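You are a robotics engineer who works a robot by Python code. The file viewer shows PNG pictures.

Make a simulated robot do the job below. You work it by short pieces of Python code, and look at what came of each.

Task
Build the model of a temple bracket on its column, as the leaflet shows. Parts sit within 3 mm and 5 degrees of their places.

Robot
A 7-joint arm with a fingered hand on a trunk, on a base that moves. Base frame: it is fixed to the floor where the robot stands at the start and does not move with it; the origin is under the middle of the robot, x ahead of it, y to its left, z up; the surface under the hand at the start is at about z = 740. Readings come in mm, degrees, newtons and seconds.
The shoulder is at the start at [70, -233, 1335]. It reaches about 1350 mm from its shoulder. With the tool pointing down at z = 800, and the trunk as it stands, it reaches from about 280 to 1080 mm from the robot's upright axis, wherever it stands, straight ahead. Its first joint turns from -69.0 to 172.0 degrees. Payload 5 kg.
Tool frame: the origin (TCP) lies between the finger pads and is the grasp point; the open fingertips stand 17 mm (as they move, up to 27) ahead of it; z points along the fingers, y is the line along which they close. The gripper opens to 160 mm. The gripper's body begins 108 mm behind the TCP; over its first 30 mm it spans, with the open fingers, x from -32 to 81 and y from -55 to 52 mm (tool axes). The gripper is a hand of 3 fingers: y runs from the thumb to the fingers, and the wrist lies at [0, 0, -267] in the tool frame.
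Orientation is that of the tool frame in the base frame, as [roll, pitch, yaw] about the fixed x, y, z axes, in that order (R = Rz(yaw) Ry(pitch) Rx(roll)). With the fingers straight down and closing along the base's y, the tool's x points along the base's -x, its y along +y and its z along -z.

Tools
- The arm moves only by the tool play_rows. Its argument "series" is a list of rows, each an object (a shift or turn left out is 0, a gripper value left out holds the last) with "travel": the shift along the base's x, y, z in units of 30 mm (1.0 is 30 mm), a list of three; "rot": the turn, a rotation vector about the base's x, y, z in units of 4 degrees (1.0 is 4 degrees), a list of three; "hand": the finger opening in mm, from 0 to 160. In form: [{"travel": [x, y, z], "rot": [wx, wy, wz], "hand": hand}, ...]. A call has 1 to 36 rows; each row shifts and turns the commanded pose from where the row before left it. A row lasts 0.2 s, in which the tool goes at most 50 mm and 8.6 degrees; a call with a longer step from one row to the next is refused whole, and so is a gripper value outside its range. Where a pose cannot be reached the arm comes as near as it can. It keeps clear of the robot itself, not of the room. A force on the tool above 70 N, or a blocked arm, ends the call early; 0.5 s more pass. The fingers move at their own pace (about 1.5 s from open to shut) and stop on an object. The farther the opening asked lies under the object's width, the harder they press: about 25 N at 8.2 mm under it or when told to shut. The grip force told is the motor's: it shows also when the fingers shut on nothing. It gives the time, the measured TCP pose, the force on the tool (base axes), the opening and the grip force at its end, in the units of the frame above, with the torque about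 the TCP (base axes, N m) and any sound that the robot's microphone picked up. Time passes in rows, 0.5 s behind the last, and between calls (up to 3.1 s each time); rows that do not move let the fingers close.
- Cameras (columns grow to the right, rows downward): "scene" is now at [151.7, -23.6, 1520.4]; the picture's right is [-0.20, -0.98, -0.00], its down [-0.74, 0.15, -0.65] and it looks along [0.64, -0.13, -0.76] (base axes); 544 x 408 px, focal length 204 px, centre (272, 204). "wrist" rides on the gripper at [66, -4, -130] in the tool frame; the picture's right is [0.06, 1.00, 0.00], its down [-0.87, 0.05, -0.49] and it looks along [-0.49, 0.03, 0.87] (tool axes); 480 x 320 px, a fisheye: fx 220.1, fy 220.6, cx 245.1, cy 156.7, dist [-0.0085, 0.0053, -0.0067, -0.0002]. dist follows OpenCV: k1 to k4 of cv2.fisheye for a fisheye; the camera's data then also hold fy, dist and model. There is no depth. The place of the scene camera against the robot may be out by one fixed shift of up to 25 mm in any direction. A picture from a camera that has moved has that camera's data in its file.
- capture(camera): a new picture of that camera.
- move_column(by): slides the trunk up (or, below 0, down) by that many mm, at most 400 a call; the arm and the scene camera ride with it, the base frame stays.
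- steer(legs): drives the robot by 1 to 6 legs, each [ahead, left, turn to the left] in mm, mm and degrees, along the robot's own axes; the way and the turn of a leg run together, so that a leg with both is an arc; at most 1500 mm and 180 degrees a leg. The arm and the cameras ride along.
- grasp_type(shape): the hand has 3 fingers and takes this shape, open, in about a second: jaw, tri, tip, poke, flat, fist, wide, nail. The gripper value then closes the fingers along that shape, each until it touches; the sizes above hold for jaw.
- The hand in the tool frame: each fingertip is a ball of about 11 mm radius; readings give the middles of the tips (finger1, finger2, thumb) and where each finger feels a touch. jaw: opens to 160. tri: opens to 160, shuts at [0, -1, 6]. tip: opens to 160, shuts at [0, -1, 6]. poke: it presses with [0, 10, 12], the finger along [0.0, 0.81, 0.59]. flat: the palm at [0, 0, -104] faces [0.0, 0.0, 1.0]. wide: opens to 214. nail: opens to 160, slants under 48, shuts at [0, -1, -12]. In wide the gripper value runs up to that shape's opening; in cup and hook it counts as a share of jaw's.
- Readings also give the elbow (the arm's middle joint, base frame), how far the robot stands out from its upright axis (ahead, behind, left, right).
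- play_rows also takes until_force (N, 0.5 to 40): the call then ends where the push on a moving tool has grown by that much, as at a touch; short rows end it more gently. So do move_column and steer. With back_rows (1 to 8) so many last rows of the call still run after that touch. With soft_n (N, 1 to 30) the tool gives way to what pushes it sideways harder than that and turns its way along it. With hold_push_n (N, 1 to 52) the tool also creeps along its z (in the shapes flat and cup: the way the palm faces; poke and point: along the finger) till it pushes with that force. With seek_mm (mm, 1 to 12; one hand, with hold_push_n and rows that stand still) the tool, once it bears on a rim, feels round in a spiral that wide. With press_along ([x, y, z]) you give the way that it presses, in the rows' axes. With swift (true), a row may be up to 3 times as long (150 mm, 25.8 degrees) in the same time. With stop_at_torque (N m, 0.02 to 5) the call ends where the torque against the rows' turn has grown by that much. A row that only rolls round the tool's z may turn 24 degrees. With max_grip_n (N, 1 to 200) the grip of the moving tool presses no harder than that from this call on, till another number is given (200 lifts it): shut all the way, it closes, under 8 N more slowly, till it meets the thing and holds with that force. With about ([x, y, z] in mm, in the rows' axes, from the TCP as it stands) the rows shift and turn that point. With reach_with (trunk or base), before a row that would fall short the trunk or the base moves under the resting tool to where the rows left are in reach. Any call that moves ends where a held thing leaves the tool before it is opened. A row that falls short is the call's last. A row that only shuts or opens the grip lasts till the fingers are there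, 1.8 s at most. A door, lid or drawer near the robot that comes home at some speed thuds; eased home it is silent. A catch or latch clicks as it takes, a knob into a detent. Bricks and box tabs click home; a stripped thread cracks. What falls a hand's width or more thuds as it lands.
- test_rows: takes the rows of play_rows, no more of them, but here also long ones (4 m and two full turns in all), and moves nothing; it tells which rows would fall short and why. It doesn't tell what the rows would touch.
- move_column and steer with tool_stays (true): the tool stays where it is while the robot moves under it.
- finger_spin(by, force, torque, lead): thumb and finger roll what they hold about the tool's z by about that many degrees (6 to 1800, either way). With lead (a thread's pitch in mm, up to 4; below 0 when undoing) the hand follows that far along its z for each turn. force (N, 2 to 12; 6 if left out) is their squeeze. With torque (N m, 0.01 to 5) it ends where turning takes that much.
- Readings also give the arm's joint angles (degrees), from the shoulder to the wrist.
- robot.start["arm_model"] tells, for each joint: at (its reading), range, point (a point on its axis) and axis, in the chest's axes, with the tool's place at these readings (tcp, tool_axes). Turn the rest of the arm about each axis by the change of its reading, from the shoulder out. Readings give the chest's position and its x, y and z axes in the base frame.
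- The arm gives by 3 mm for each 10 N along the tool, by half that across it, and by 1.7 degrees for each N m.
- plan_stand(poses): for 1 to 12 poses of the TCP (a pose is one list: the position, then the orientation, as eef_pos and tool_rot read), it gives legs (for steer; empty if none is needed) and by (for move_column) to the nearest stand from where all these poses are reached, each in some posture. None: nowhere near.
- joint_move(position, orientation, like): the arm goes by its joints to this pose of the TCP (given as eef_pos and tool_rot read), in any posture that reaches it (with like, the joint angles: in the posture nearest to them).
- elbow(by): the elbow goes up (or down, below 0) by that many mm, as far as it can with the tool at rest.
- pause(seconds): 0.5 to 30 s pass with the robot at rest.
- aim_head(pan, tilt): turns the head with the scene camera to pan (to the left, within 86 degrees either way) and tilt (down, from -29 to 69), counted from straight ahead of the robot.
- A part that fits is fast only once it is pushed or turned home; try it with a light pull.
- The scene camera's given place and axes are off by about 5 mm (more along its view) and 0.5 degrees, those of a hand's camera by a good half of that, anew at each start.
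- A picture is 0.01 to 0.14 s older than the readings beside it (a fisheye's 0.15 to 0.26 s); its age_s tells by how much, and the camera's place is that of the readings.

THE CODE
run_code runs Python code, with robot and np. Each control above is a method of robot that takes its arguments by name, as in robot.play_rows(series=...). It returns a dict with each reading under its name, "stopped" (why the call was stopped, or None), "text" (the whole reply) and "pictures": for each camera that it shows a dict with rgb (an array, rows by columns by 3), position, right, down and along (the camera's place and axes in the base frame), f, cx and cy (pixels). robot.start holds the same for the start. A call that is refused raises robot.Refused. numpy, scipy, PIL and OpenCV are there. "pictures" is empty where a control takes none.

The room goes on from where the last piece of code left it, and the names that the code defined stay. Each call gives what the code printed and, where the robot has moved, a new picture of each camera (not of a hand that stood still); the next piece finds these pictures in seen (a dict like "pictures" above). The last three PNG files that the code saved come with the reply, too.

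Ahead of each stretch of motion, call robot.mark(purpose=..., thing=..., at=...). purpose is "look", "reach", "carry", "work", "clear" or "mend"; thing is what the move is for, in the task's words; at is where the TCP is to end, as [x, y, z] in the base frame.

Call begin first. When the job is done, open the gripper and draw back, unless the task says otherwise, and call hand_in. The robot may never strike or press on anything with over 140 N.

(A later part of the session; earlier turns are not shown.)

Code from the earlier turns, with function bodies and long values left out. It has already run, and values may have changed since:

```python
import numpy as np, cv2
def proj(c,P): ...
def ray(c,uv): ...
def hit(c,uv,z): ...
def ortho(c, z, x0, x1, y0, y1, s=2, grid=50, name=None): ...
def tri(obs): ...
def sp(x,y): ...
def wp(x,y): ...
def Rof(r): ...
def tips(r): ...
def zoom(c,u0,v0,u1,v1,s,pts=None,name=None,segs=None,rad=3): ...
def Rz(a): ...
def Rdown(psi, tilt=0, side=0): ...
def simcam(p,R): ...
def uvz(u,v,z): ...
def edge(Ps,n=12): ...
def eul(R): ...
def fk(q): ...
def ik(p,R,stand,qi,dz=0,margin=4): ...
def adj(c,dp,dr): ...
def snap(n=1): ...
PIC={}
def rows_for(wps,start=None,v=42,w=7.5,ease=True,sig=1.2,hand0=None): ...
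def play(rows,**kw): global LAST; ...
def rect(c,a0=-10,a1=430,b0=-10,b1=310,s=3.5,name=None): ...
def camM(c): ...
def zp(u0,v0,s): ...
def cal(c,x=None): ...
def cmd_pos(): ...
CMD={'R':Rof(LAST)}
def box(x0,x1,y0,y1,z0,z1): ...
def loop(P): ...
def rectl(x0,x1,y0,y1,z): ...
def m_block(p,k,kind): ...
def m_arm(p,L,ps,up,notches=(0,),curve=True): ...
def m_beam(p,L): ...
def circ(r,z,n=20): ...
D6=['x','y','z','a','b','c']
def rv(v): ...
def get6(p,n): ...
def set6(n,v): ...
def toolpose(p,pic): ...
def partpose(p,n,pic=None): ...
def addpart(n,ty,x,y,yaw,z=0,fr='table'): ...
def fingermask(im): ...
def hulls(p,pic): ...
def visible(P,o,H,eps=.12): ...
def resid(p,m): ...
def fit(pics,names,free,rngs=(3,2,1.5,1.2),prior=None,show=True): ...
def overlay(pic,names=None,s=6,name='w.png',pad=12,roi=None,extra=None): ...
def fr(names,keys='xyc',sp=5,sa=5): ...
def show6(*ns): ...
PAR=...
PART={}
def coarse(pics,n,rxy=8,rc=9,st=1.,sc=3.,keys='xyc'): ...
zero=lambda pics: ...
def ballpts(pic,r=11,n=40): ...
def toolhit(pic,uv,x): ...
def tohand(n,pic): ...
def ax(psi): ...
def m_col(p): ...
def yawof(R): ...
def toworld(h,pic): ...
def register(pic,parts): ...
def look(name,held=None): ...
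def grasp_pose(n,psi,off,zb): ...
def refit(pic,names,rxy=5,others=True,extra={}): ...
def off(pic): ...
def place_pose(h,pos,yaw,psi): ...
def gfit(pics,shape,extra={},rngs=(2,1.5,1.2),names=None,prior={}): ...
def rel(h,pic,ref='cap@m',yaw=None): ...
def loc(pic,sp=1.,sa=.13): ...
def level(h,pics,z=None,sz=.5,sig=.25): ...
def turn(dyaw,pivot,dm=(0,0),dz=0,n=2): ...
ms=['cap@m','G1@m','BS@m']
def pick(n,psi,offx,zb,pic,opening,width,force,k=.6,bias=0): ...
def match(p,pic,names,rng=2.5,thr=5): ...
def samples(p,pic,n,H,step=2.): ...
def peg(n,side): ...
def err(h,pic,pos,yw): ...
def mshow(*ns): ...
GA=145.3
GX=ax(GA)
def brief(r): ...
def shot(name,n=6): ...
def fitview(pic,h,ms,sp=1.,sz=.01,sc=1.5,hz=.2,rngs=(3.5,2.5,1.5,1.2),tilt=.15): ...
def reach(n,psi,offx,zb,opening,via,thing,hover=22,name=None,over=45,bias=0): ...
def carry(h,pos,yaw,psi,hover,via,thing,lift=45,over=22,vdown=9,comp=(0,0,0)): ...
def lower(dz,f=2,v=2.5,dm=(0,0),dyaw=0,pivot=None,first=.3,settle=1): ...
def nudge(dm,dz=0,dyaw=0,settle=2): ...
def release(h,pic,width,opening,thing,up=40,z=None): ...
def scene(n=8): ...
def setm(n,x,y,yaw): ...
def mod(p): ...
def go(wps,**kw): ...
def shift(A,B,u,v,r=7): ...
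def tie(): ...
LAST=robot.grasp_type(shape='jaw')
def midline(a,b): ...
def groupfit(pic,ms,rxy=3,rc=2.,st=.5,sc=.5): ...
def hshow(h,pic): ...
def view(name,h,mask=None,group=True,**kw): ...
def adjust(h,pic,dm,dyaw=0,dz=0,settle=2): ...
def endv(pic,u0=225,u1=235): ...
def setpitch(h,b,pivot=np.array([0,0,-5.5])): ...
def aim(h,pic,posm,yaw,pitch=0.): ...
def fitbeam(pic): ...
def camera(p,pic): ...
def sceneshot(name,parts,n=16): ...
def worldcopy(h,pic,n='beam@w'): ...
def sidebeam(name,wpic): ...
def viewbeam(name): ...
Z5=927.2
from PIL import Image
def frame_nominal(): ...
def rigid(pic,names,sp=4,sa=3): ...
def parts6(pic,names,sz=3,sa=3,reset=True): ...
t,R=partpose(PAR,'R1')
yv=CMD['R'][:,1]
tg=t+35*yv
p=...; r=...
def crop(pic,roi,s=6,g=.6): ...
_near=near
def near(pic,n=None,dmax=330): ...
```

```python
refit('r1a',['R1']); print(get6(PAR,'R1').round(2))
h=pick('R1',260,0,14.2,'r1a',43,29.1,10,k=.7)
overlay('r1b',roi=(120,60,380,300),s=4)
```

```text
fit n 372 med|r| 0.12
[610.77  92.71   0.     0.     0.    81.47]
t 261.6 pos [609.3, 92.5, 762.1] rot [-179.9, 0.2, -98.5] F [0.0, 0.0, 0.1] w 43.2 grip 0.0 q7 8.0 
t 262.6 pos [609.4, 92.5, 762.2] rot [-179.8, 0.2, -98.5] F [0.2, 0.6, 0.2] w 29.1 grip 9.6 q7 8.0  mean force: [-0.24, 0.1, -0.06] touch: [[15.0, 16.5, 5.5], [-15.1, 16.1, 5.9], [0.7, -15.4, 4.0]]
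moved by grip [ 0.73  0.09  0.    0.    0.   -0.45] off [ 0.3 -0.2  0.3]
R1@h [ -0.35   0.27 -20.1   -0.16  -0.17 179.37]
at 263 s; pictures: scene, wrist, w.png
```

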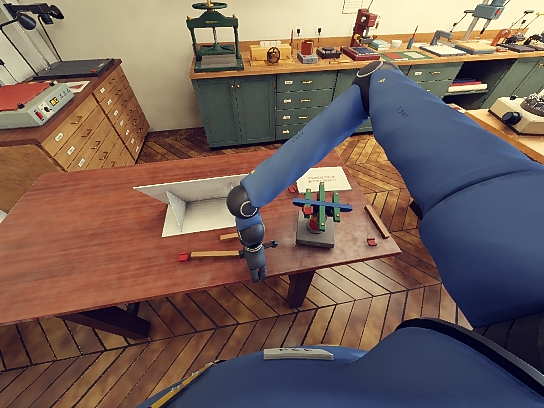

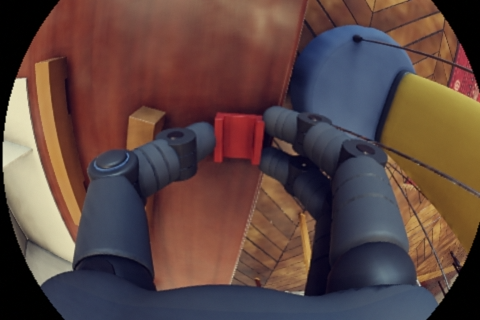

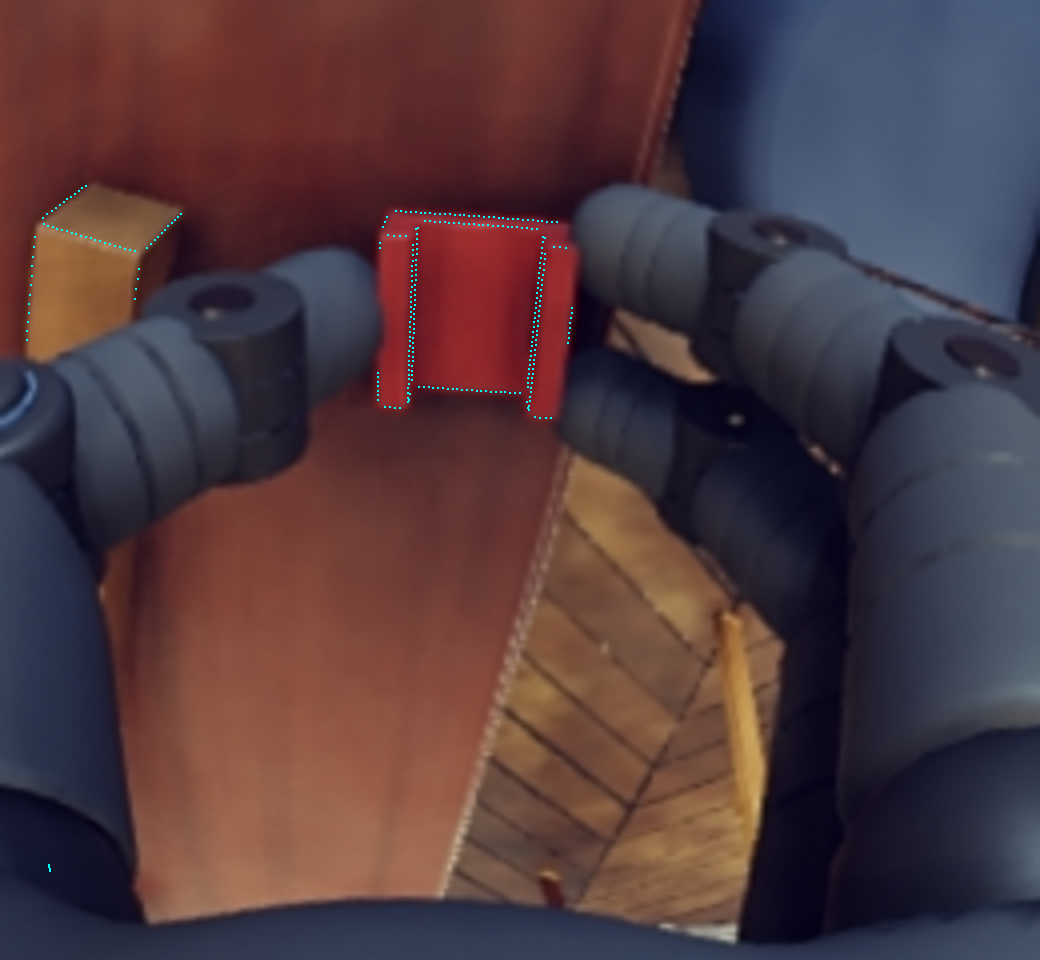

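```python
frame_nominal(); setm('LG@m',.3,0,.5); setm('G2@m',-.1,-54.3,.5)
pos,yw=peg('LG@m',GX); pos[2]=Z5
pp,Rp=place_pose(h,pos,yw,325); pp=pp+Rz(GA)@np.array([.3,1.0,0])
robot.mark(purpose="carry",thing="red block",at=pp.round().tolist())
r=go([(CMD['p']+[0,0,45],None,None,20),(np.array([603,50,900.]),Rdown(280),None),(np.array([592,-70,1000.]),Rdown(315),None),(pp+[0,0,62],Rp,None),(pp+[0,0,48],Rp,None,10)],settle=1)
if r and not r['stopped']:
    view('r1c',h); e,dy=err(h,'r1c',pos,yw); overlay('r1c',roi=(160,20,340,180),s=6)
```

```text
t 265.9 pos [585.9, -158.7, 994.4] rot [179.8, 0.3, -33.7] F [0.2, -0.7, 0.2] w 29.1 grip 10.1 q7 -78.4  touch: [[15.6, 16.6, 6.6], [-14.6, 16.3, 6.2], [-0.1, -16.0, 3.9]]
group [-0.3  0.4] -0.5
cap@m [ -0.23  -0.16 839.88] yaw -0.34 | G1@m [ -0.1   -0.09 864.29] yaw 0.48 | BS@m [ -0.1   -0.09 864.3 ] yaw -0.07 | R4@m [-54.51   0.09 889.9 ] yaw -1.08 | R6@m [ 54.     0.43 889.9 ] yaw -0.0 | Y1@m [ -0.47 -53.68 889.9 ] yaw -0.03 | Y2@m [ -0.07  54.32 889.9 ] yaw -0.27 | LG@m [ -0.01   0.22 901.8 ] yaw 0.58 | G2@m [ -0.56 -53.66 901.8 ] yaw 0.46 | G3@m [  0.03  54.37 901.8 ] yaw 0.41 | BL@m [  0.08  -0.24 901.8 ] yaw 0.06 | R2@m [ 53.75 -53.03 927.  ] yaw 1.33 | 
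held [102.31   1.88 975.34] yaw 0.31 tilt [-0.6  -0.32] off [-0.5 -0.1  0.1]
to go (model axes) [ -0.01  -0.99 -48.14] yaw 0.19 tilt [-0.6  -0.32] off [-0.5 -0.1  0.1]
at 266 s; pictures: scene, wrist, w.png
```

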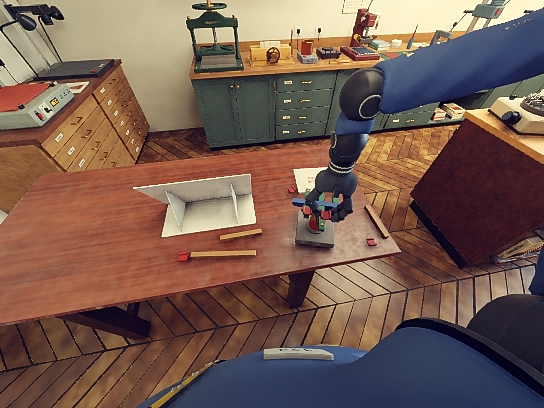

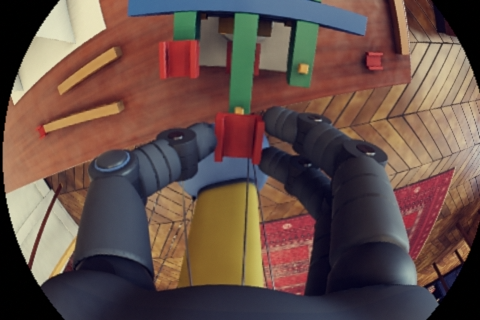

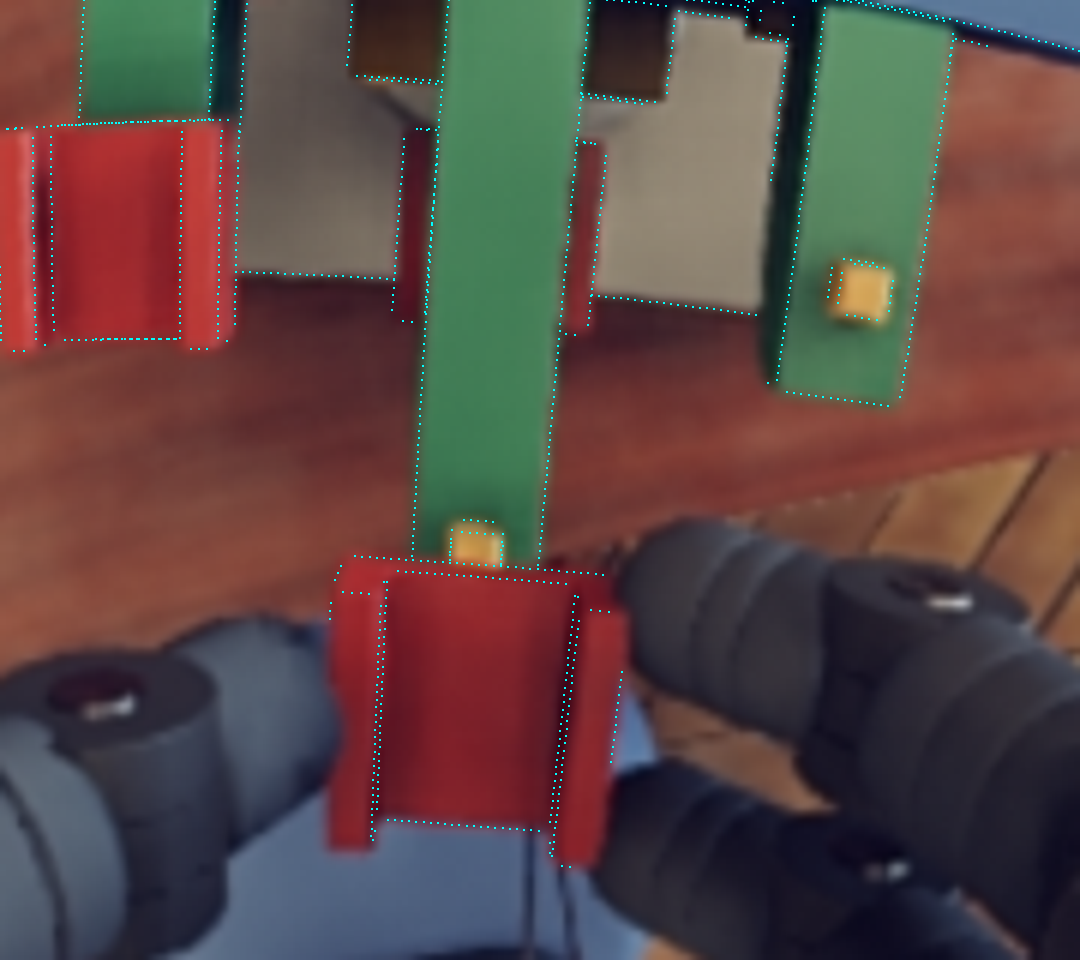

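```python
r=go([(CMD['p']+Rz(GA)@np.array([.3,-.2,-28]),None,None,16),(CMD['p']+Rz(GA)@np.array([.3,-.2,-41]),None,None,6)],ease=False,settle=2)
view('r1d',h,group=False); pos,yw=peg('LG@m',GX); pos[2]=Z5; e,dy=err(h,'r1d',pos+.7*GX,yw); overlay('r1d',roi=(120,0,380,200),s=4)
```

```text
t 267.2 pos [585.0, -156.8, 955.5] rot [179.8, 0.3, -33.7] F [1.1, 0.4, 0.1] w 29.1 grip 10.2 q7 -78.9  mean force: [0.64, 0.28, -0.2] touch: [[14.8, 16.5, 5.4], [-14.6, 16.2, 5.9], [0.0, -16.0, 3.9]]
cap@m [ -0.03  -0.17 839.88] yaw -0.28 | G1@m [  0.05  -0.09 864.29] yaw 0.48 | BS@m [  0.05  -0.09 864.3 ] yaw -0.27 | R6@m [ 53.93   0.43 889.9 ] yaw 0.08 | Y1@m [ -0.28 -53.63 889.9 ] yaw -0.08 | Y2@m [  0.11  54.22 889.9 ] yaw -0.24 | LG@m [ -0.26   0.25 901.8 ] yaw 0.44 | G2@m [ -0.56 -53.61 901.8 ] yaw 0.52 | G3@m [ -0.15  54.4  901.8 ] yaw 0.31 | BL@m [  0.25  -0.2  901.8 ] yaw -0.03 | R2@m [ 53.79 -53.   927.  ] yaw 1.69 | 
held [103.63   1.11 933.15] yaw 0.03 tilt [-0.52 -0.37] off [ 0.7 -0.7 -1.1]
to go (model axes) [-1.19 -0.07 -5.95] yaw 0.41 tilt [-0.52 -0.37] off [ 0.7 -0.7 -1.1]
at 267 s; pictures: scene, wrist, w.png
```

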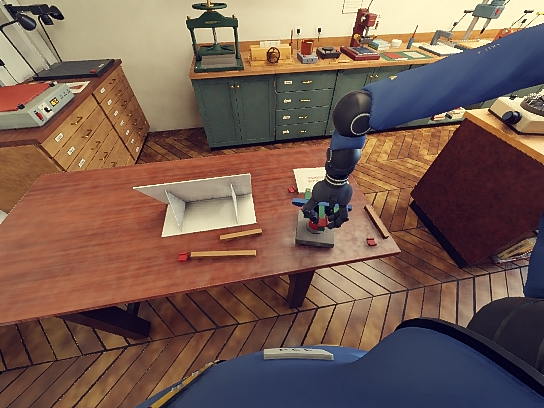

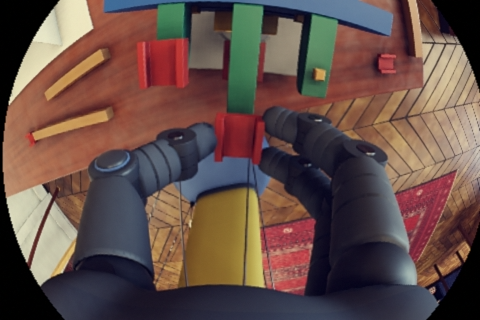

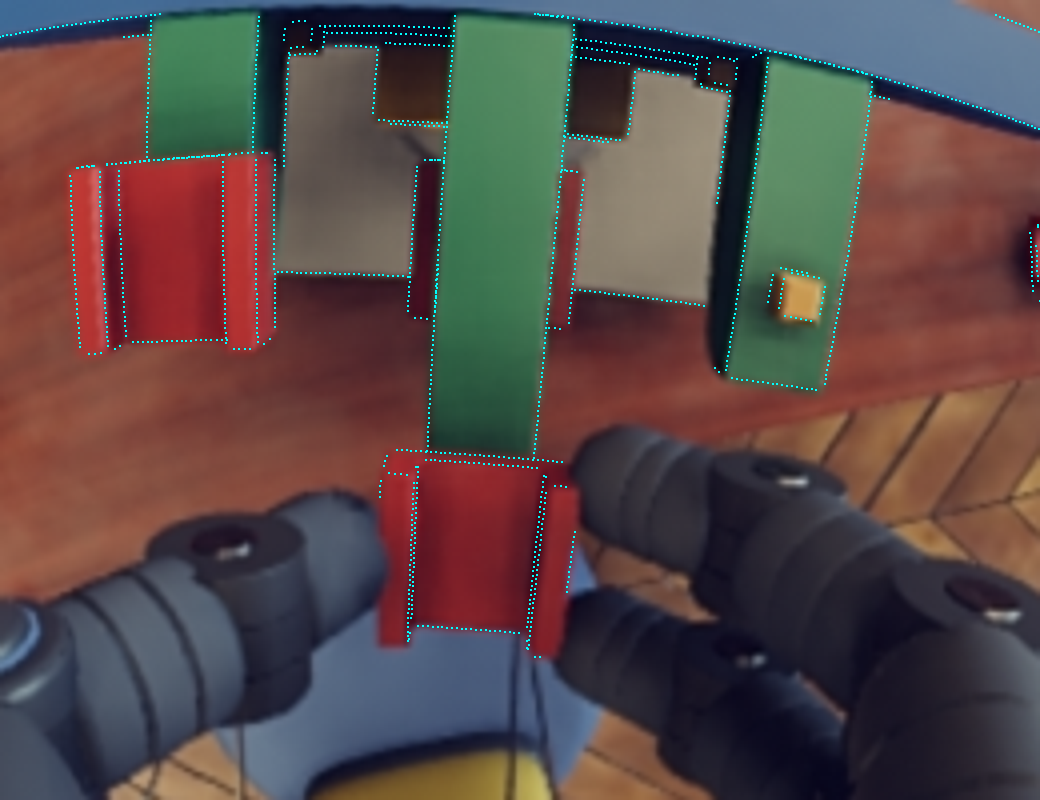

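```python
def tips(pic,names,h,roi=(120,0,380,200)):
    look(pic,h); keep={n:get6(PAR,n).copy() for n in names}
    stat=[n for n in near(pic,dmax=520) if PART[n][1]!='tool' and n not in names]
    nm=[n for n in names if n in near(pic,dmax=520)]
    fit([pic],stat,fr([pic],D6,1.,.15),rngs=(3,2,1.5,1.2),show=False,prior=zero([pic]))
    fit([pic],stat+nm,{**fr([pic],D6,.3,.05),**fr(nm,'xyc',1.,1.),**fr(nm,'zab',3,3)},rngs=(3,2.5,2,1.5,1.2),show=False)
    for n in nm:
        t,R=partpose(PAR,n); print(' ',n,mod(t).round(2),'yaw',round((yawof(R)-GA+45)%90-45,2),'leans',np.degrees((Rz(GA).T@R[:,2])[:2]).round(2))
    if h: hshow(h,pic)
    for n in names: set6(n,keep[n])
    overlay(pic,roi=roi,s=4)
TOP=lambda:[m for m in ms if PAR[m+'.z']>900]
tips('r1d',TOP(),h)
r=lower(2.7,1.3,1.4,dm=(-1.0,0),first=0,settle=2)
tips('r1e',TOP(),h)
```

```text
LG@m [ -0.26   0.35 902.13] yaw 0.22 leans [-1.36  0.36]
  G2@m [ -0.56 -53.89 902.54] yaw 0.5 leans [-0.15  0.5 ]
  G3@m [  0.3   54.42 903.5 ] yaw 0.15 leans [0.41 0.35]
  BL@m [  0.79   0.59 905.12] yaw -0.36 leans [-0.1  -0.37]
  R2@m [ 53.76 -53.32 928.57] yaw 1.57 leans [0.28 1.32]
held [103.84   0.98 934.49] yaw -0.19 tilt [-0.38 -0.15] off [ 1.  -0.7  0.3]
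t 268.6 pos [586.0, -158.1, 951.8] rot [179.8, 0.3, -33.7] F [-0.4, 0.3, -0.2] w 28.9 grip 10.3 q7 -79.2  mean force: [-0.1, 0.07, 0.39] touch: [[14.8, 15.8, 5.5], [-15.3, 16.1, 6.8], [0.0, -16.1, 3.4]]
  LG@m [ -0.26   0.31 902.73] yaw 0.42 leans [0.41 0.23]
  G2@m [ -0.56 -53.88 902.71] yaw 0.33 leans [-0.34  0.33]
  G3@m [  0.23  54.16 904.12] yaw 0.11 leans [0.34 0.3 ]
  BL@m [  0.8    0.73 905.23] yaw -0.33 leans [-0.28 -0.09]
  R2@m [ 53.86 -53.32 928.65] yaw 1.48 leans [-0.47  0.69]
held [102.83   1.27 931.84] yaw -0.22 tilt [-0.34 -0.16] off [ 1.  -0.4  0.3]
at 269 s; pictures: scene, wrist, w.png
```

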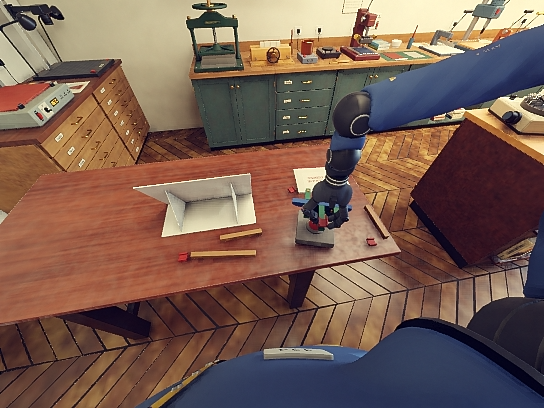

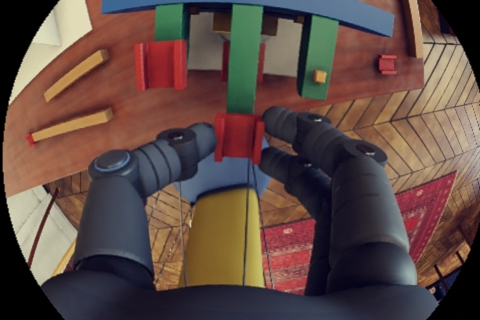

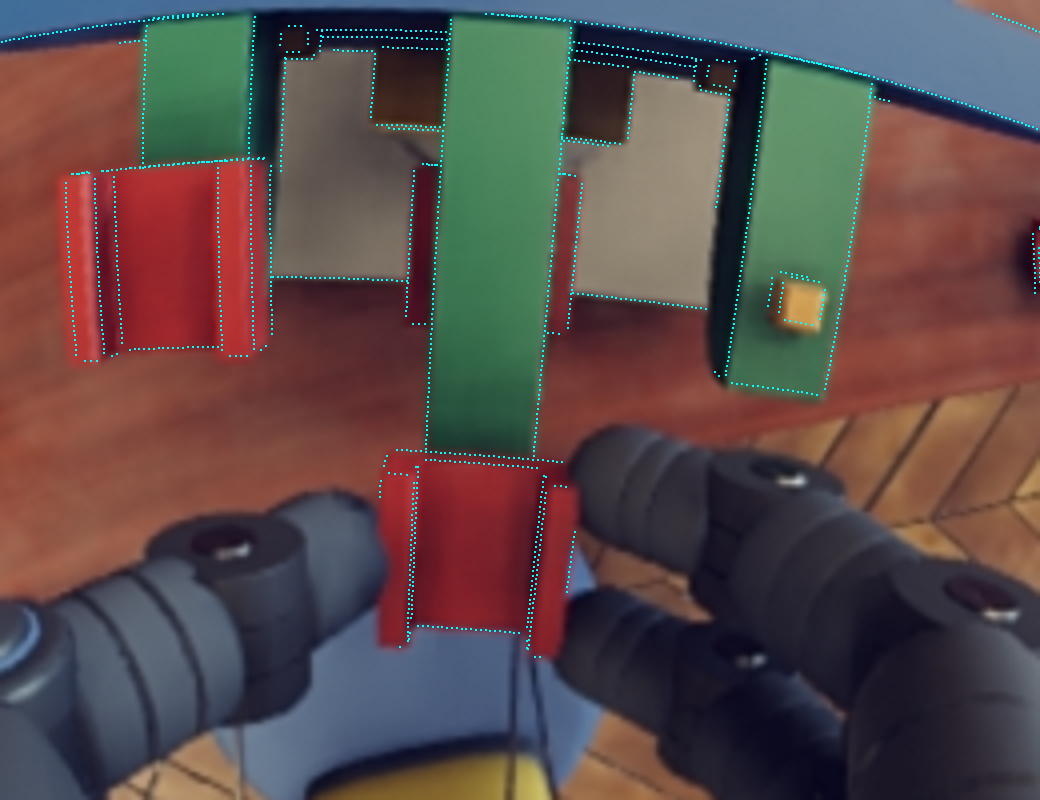

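```python
r=lower(4.0,1.4,1.4,first=0,settle=1)
tips('r1f',TOP(),h)
```

```text
t 270.7 pos [586.1, -158.3, 948.9] rot [179.9, 0.3, -33.9] F [-0.3, -0.2, 0.4] w 28.9 grip 10.1 q7 -79.2 stopped in row 4: the force on the tool changed by as much a touch: [[14.3, 16.2, 5.9], [-15.6, 15.9, 6.1], [-0.6, -15.8, 4.3]]
   cmd now [ 585.8 -157.7  948.6]
  LG@m [ -0.26   0.4  902.79] yaw 0.17 leans [-0.71  0.52]
  G2@m [ -0.56 -53.79 902.6 ] yaw 0.33 leans [-0.41  0.37]
  G3@m [  0.12  54.29 903.89] yaw -0.08 leans [0.03 0.29]
  BL@m [  0.27   0.07 903.05] yaw -0.36 leans [-0.55  0.68]
  R2@m [ 53.69 -53.23 928.77] yaw 1.62 leans [-0.19  0.81]
held [102.26   0.79 928.55] yaw -0.22 tilt [-0.34 -0.16] off [ 0.2 -1.8  0. ]
at 271 s; pictures: scene, wrist, w.png
```

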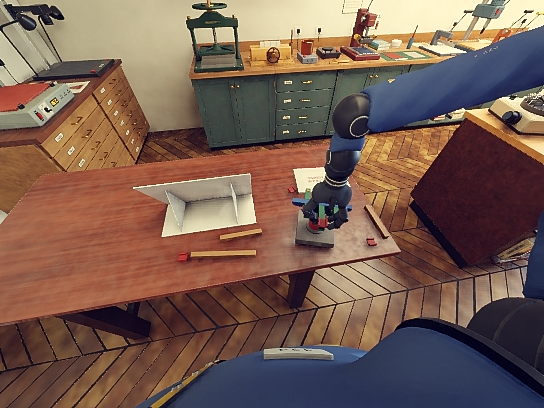

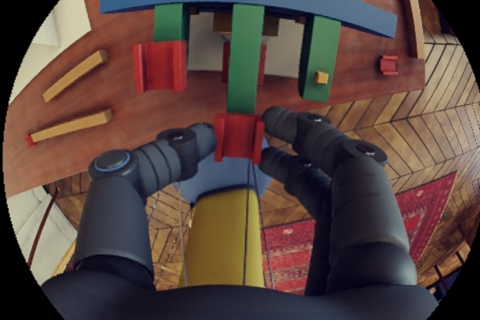

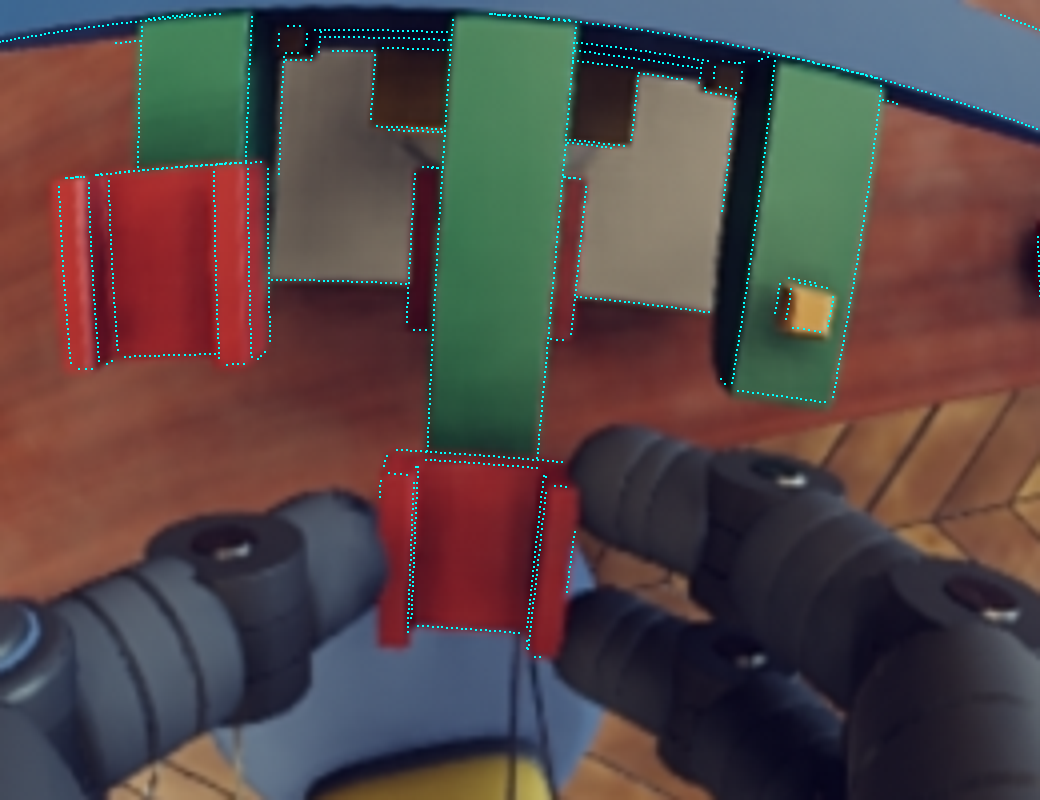

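```python
view('r1f',h,group=False)
n=release(h,'r1f',29.1,43,'red block',z=927.0)
p=CMD['p']
pic=reach('R3',254,0,14.2,43,[(p+[0,0,32],None,43,16),(np.array([615,-60,990.]),Rdown(310),43),(np.array([750,260,900.]),Rdown(262),43)],'red block')
if pic: overlay(pic,roi=(60,40,380,280),s=3)
```

```text
cap@m [  0.11  -0.13 839.88] yaw -0.32 | G1@m [  0.17  -0.09 864.29] yaw 0.48 | BS@m [  0.17  -0.09 864.3 ] yaw -0.33 | R6@m [ 53.93   0.45 889.9 ] yaw 0.25 | Y1@m [ -0.08 -53.76 889.9 ] yaw -0.23 | Y2@m [  0.3  54.2 889.9] yaw -0.17 | LG@m [ -0.43   0.35 901.8 ] yaw 0.43 | G2@m [ -0.61 -53.54 901.8 ] yaw 0.4 | G3@m [ -0.12  54.37 901.8 ] yaw 0.18 | BL@m [  0.15  -0.13 901.8 ] yaw -0.19 | R2@m [ 53.88 -53.07 927.  ] yaw 1.81 | 
held [102.36   0.98 926.97] yaw 0.22 tilt [-0.39 -0.44] off [ 0.2 -1.7 -1.6]
t 272.2 pos [586.0, -158.2, 948.8] rot [180.0, 0.4, -33.8] F [0.7, 0.1, 0.3] w 43.3 grip 0.2 q7 -79.2  mean force: [-0.07, -0.07, 0.35]
t 277.3 pos [785.9, 337.3, 782.9] rot [179.9, 0.3, -105.7] F [0.3, 0.4, 0.1] w 43.6 grip 0.1 q7 13.0 
fit n 142 med|r| 0.27
R3 refit by [ 0.34 -1.68  0.    0.    0.    0.23] off [-0.07 -0.97 -0.29] [ 0.27 -0.04 -0.19]
at 277 s; pictures: scene, wrist, w.png
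```

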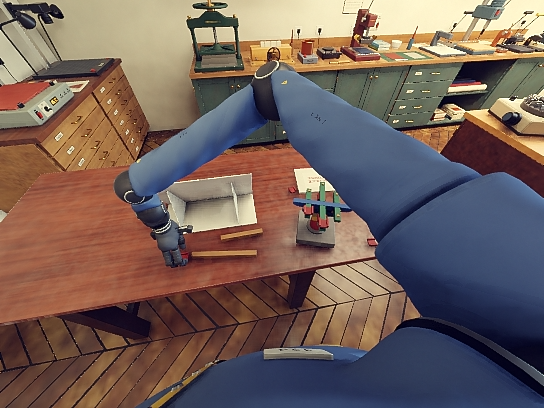

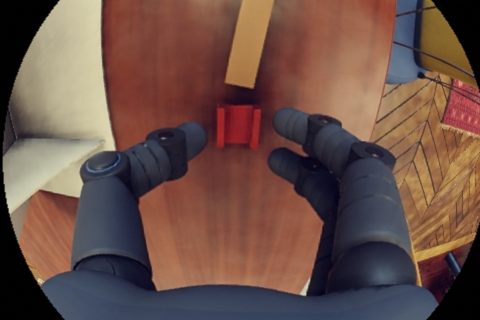

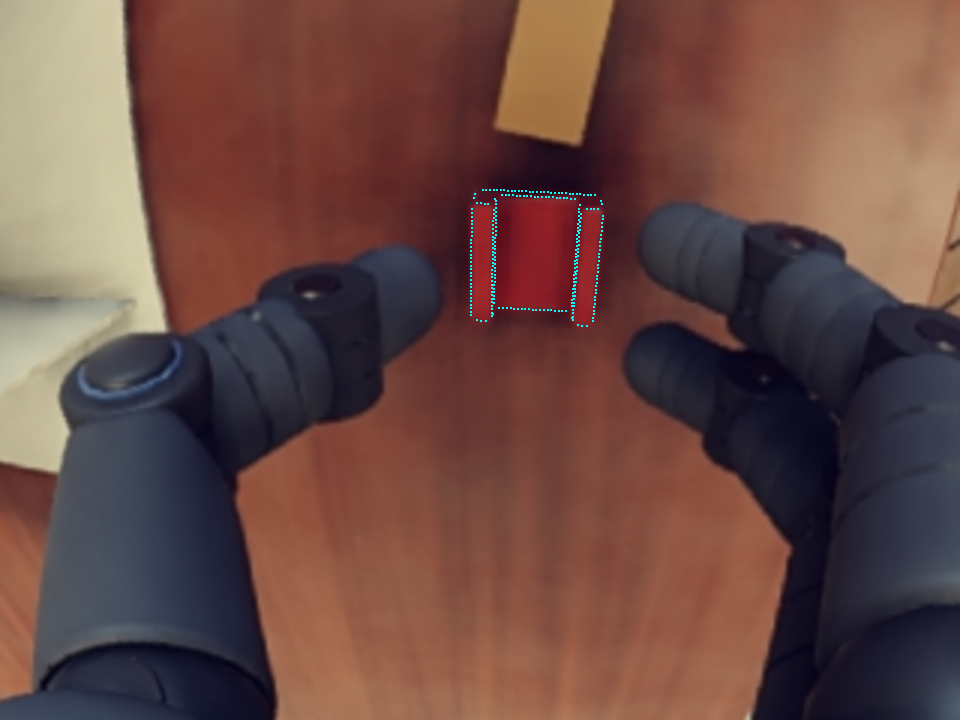

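```python
h=pick('R3',254,0,14.2,'r3a',43,29.1,10,k=.7)
d=get6(PAR,h)
if 28<LAST['width']<30.5 and abs(d[0])<2 and abs((d[5]+90)%180-90)<3:
    pos,yw=peg('G3@m',GX); pos[2]=Z5
    r=carry(h,pos,yw,325,7.8,[(np.array([750,250,900.]),Rdown(265),None),(np.array([640,-50,1003.]),Rdown(310),None),(np.array([603,-205,1000.]),Rdown(324),None)],'red block',over=26,comp=Rz(GA)@np.array([.3,1.0,0]))
    if r and not r['stopped']:
        view('r3c',h); pos,yw=peg('G3@m',GX); pos[2]=Z5; e,dy=err(h,'r3c',pos+.7*GX,yw); overlay('r3c',roi=(100,0,380,200),s=4)
```

```text
t 278.5 pos [787.0, 338.1, 760.6] rot [179.8, 0.3, -105.5] F [0.6, -0.8, 1.2] w 43.6 grip 0.1 q7 12.1 
t 279.5 pos [787.1, 338.1, 760.7] rot [179.8, 0.2, -105.7] F [-0.3, 0.0, -0.7] w 29.2 grip 9.9 q7 12.1  mean force: [-0.12, -0.36, 0.12] touch: [[15.2, 15.7, 6.5], [-15.1, 15.9, 5.8], [-0.9, -15.9, 3.8]]
moved by grip [ 0.54  2.27  0.    0.    0.   -0.13] off [ 0.3  0.3 -0.8]
R3@h [  -1.17    0.39  -19.42    0.04   -0.29 -179.73]
t 285.6 pos [595.3, -229.4, 954.5] rot [179.7, 0.3, -34.9] F [0.1, -0.1, -0.6] w 28.6 grip 10.2 q7 -89.1  touch: [[15.0, 15.1, 6.1], [-14.4, 14.5, 5.9], [1.5, -17.4, 4.1]]
group [0. 0.] 0.0
cap@m [ -0.18  -0.52 839.88] yaw -0.12 | G1@m [  0.3   -0.44 864.29] yaw 0.4 | BS@m [  0.3   -0.44 864.3 ] yaw -0.62 | R4@m [-54.33   0.18 889.9 ] yaw -1.08 | R6@m [ 53.94   0.54 889.9 ] yaw 0.18 | Y1@m [ -0.22 -53.98 889.9 ] yaw -0.16 | Y2@m [  0.2   54.07 889.9 ] yaw -0.14 | LG@m [ -0.41   0.17 901.8 ] yaw 0.45 | G2@m [ -0.68 -53.92 901.8 ] yaw 0.53 | G3@m [ -0.2   54.34 901.8 ] yaw -0.25 | BL@m [  0.3   -0.72 901.8 ] yaw -0.22 | R2@m [ 54.33 -53.56 927.  ] yaw 1.59 | R1@m [102.93   0.61 927.  ] yaw 0.14 | 
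held [ 54.01  55.55 934.07] yaw 0.16 tilt [-0.13 -0.35] off [-0.2 -0.1 -1. ]
to go (model axes) [ 0.59 -1.45 -6.87] yaw -0.41 tilt [-0.13 -0.35] off [-0.2 -0.1 -1. ]
at 286 s; pictures: scene, wrist, w.png
```

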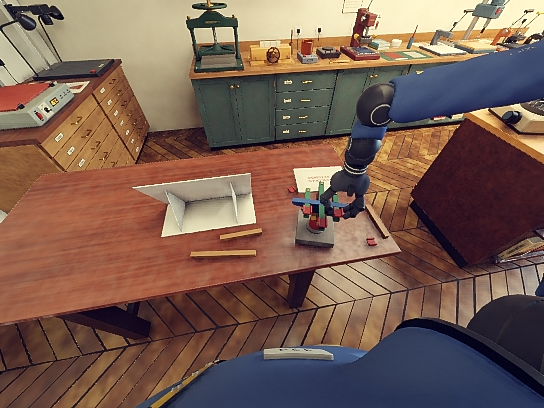

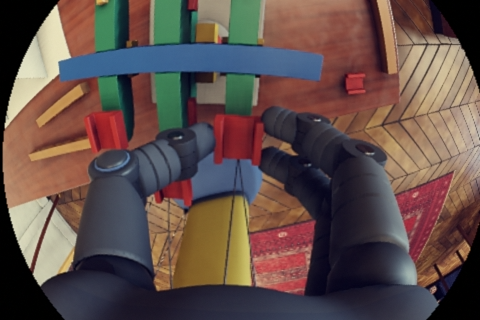

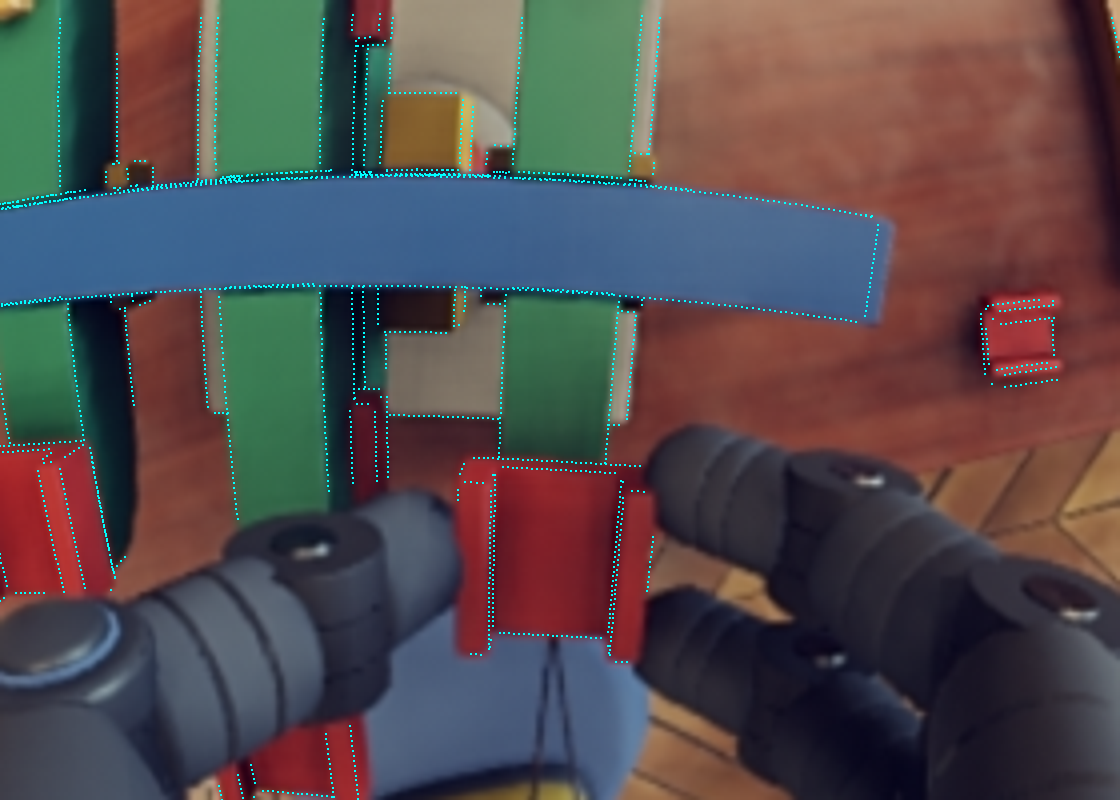

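```python
tips('r3c',TOP(),h)
r=lower(3.4,1.3,1.7,dm=(.6,-1.05),first=0.2,settle=2)
tips('r3d',TOP(),h,roi=(100,0,380,200))
```

```text
LG@m [ -0.56   0.6  903.27] yaw 0.35 leans [-0.09 -0.08]
  G2@m [ -0.9  -53.7  903.04] yaw 0.49 leans [-0.18  0.41]
  G3@m [ -0.75  54.41 902.09] yaw -0.4 leans [1.13 0.29]
  BL@m [  0.57  -1.01 902.71] yaw -0.31 leans [-1.1  0.2]
  R2@m [ 54.31 -53.12 928.47] yaw 1.63 leans [-1.29 -0.2 ]
  R1@m [102.89   0.53 928.18] yaw 0.03 leans [0.24 0.43]
held [ 53.96  55.66 934.9 ] yaw 0.05 tilt [-0.2  -0.25] off [-0.3  0.  -0.1]
t 286.7 pos [596.7, -228.5, 950.4] rot [179.7, 0.4, -34.9] F [-0.2, 0.0, -0.6] w 28.6 grip 10.1 q7 -89.1  mean force: [-0.32, -0.06, -0.29] touch: [[15.1, 14.7, 6.7], [-15.3, 15.0, 5.8], [0.4, -16.9, 4.1]]
  LG@m [ -0.61   0.59 903.39] yaw 0.36 leans [-0.07  0.23]
  G2@m [ -0.94 -53.55 903.06] yaw 0.52 leans [-0.2   0.17]
  G3@m [ -0.99  54.32 903.18] yaw -1.26 leans [1.43 0.26]
  BL@m [  0.47  -0.94 902.62] yaw -0.29 leans [-0.75  0.17]
  R2@m [ 54.19 -53.28 928.31] yaw 1.66 leans [-1.07  0.04]
  R1@m [102.84   0.64 928.22] yaw 0.11 leans [-0.33  0.52]
held [ 54.6   53.86 930.96] yaw 0.06 tilt [-0.17 -0.26] off [-0.2 -0.7 -0.7]
at 287 s; pictures: scene, wrist, w.png
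```

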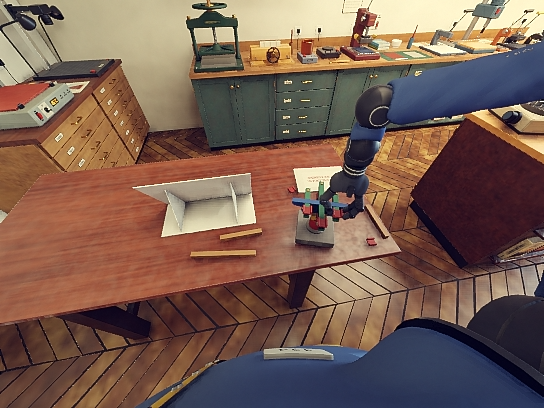

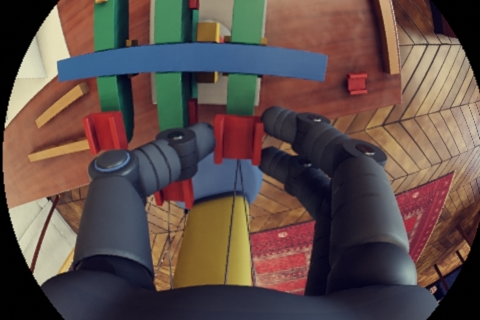

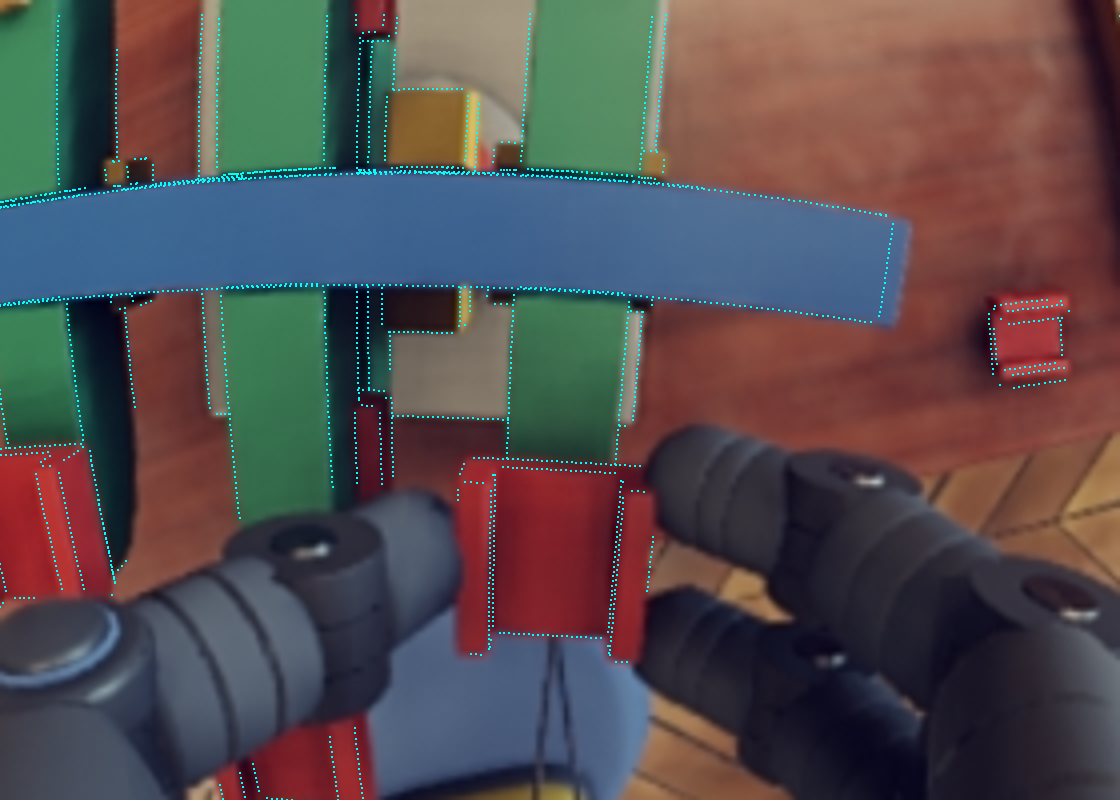

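```python
r=lower(2.6,1.3,1.3,dm=(-.2,.7),first=0.2,settle=2)
tips('r3e',TOP(),h,roi=(100,0,380,200))
```

```text
t 287.9 pos [594.7, -228.3, 947.7] rot [179.7, 0.4, -34.9] F [0.1, -0.1, 0.2] w 28.6 grip 9.3 q7 -89.2  mean force: [-0.43, 0.1, 0.41] touch: [[15.1, 15.2, 6.3], [-14.9, 14.9, 6.6], [-0.1, -17.4, 4.7]]
  LG@m [ -0.6    0.66 903.55] yaw 0.38 leans [-0.23 -0.09]
  G2@m [ -0.81 -53.66 903.05] yaw 0.51 leans [-0.09  0.15]
  G3@m [ -1.06  54.39 901.73] yaw -0.62 leans [ 1.09 -0.08]
  BL@m [  0.42  -0.98 902.37] yaw -0.24 leans [-0.8  0.4]
  R2@m [ 54.14 -53.19 928.49] yaw 1.7 leans [-0.72 -0.02]
  R1@m [102.9    0.37 928.43] yaw 0.3 leans [-0.18  1.16]
held [ 54.32  54.33 929.03] yaw 0.05 tilt [-0.19 -0.27] off [-0.3 -1.   0. ]
at 288 s; pictures: scene, wrist, w.png
```

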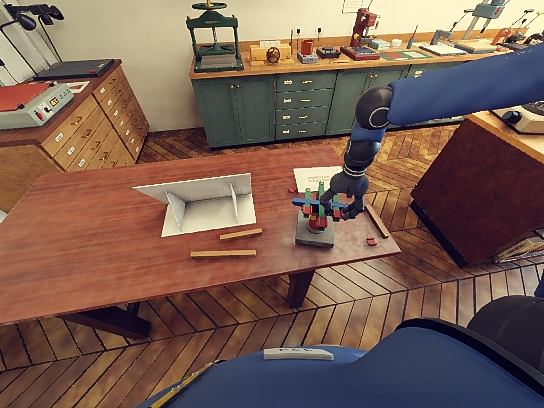

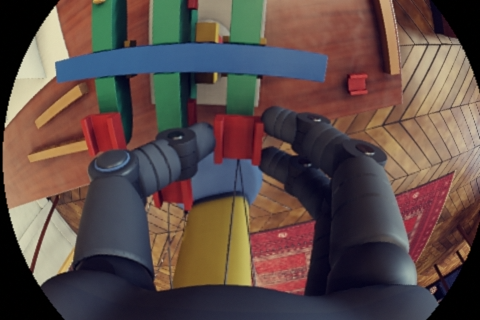

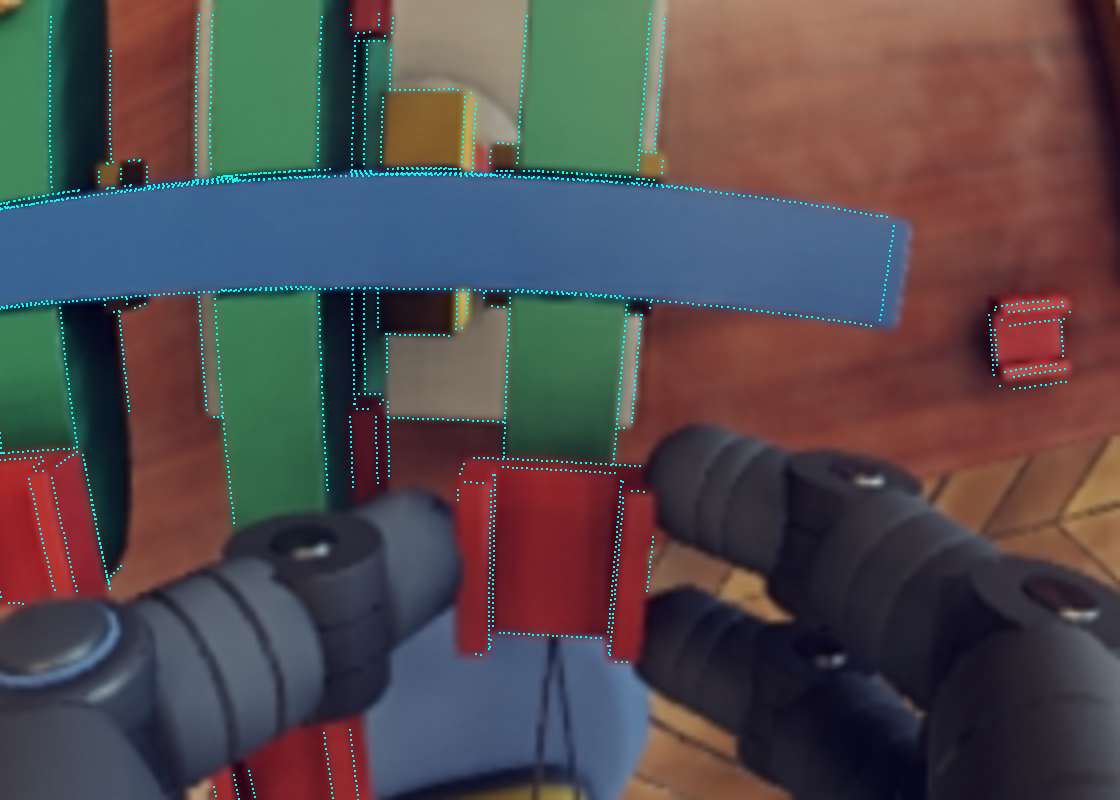

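```python
view('r3e',h,group=False)
n=release(h,'r3e',28.8,43,'red block',z=927.0)
p=CMD['p']
pic=reach('R8',252,0,14.2,43,[(p+[0,0,32],None,43,16),(np.array([555,-300,985.]),Rdown(305),43),(np.array([515,-380,900.]),Rdown(265),43)],'red block')
if pic: overlay(pic,roi=(60,20,380,260),s=3)
```

```text
cap@m [ -0.18  -0.66 839.88] yaw -0.24 | G1@m [  0.28  -0.52 864.29] yaw 0.39 | BS@m [  0.28  -0.52 864.3 ] yaw -0.63 | R4@m [-54.32   0.19 889.9 ] yaw -1.06 | R6@m [ 53.96   0.39 889.9 ] yaw 0.18 | Y1@m [ -0.06 -54.23 889.9 ] yaw -0.18 | Y2@m [  0.34  54.03 889.9 ] yaw -0.08 | LG@m [ -0.44   0.03 901.8 ] yaw 0.4 | G2@m [ -0.56 -54.15 901.8 ] yaw 0.6 | G3@m [ -0.4   54.14 901.8 ] yaw -0.57 | BL@m [  0.32  -1.19 901.8 ] yaw -0.18 | R2@m [ 54.48 -53.81 927.  ] yaw 1.67 | R1@m [103.38   0.37 927.  ] yaw 0.12 | 
held [ 54.41  54.13 928.37] yaw -0.01 tilt [-0.09 -0.35] off [-0.1 -1.2 -0.7]
t 289.5 pos [594.7, -228.2, 947.8] rot [179.8, 0.4, -34.9] F [-0.6, 0.3, 0.9] w 42.2 grip 0.1 q7 -89.2  mean force: [0.08, 0.15, -0.28]
t 293.6 pos [508.0, -392.9, 783.0] rot [179.8, 0.6, -108.3] F [-0.1, 0.0, 0.2] w 42.9 grip 0.1 q7 -46.8 
fit n 408 med|r| 0.16
R8 refit by [ 3.08 -0.06  0.    0.    0.   -2.54] off [ 0.62  0.19 -0.17] [ 0.41  0.02 -0.05]
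at 294 s; pictures: scene, wrist, w.png
```

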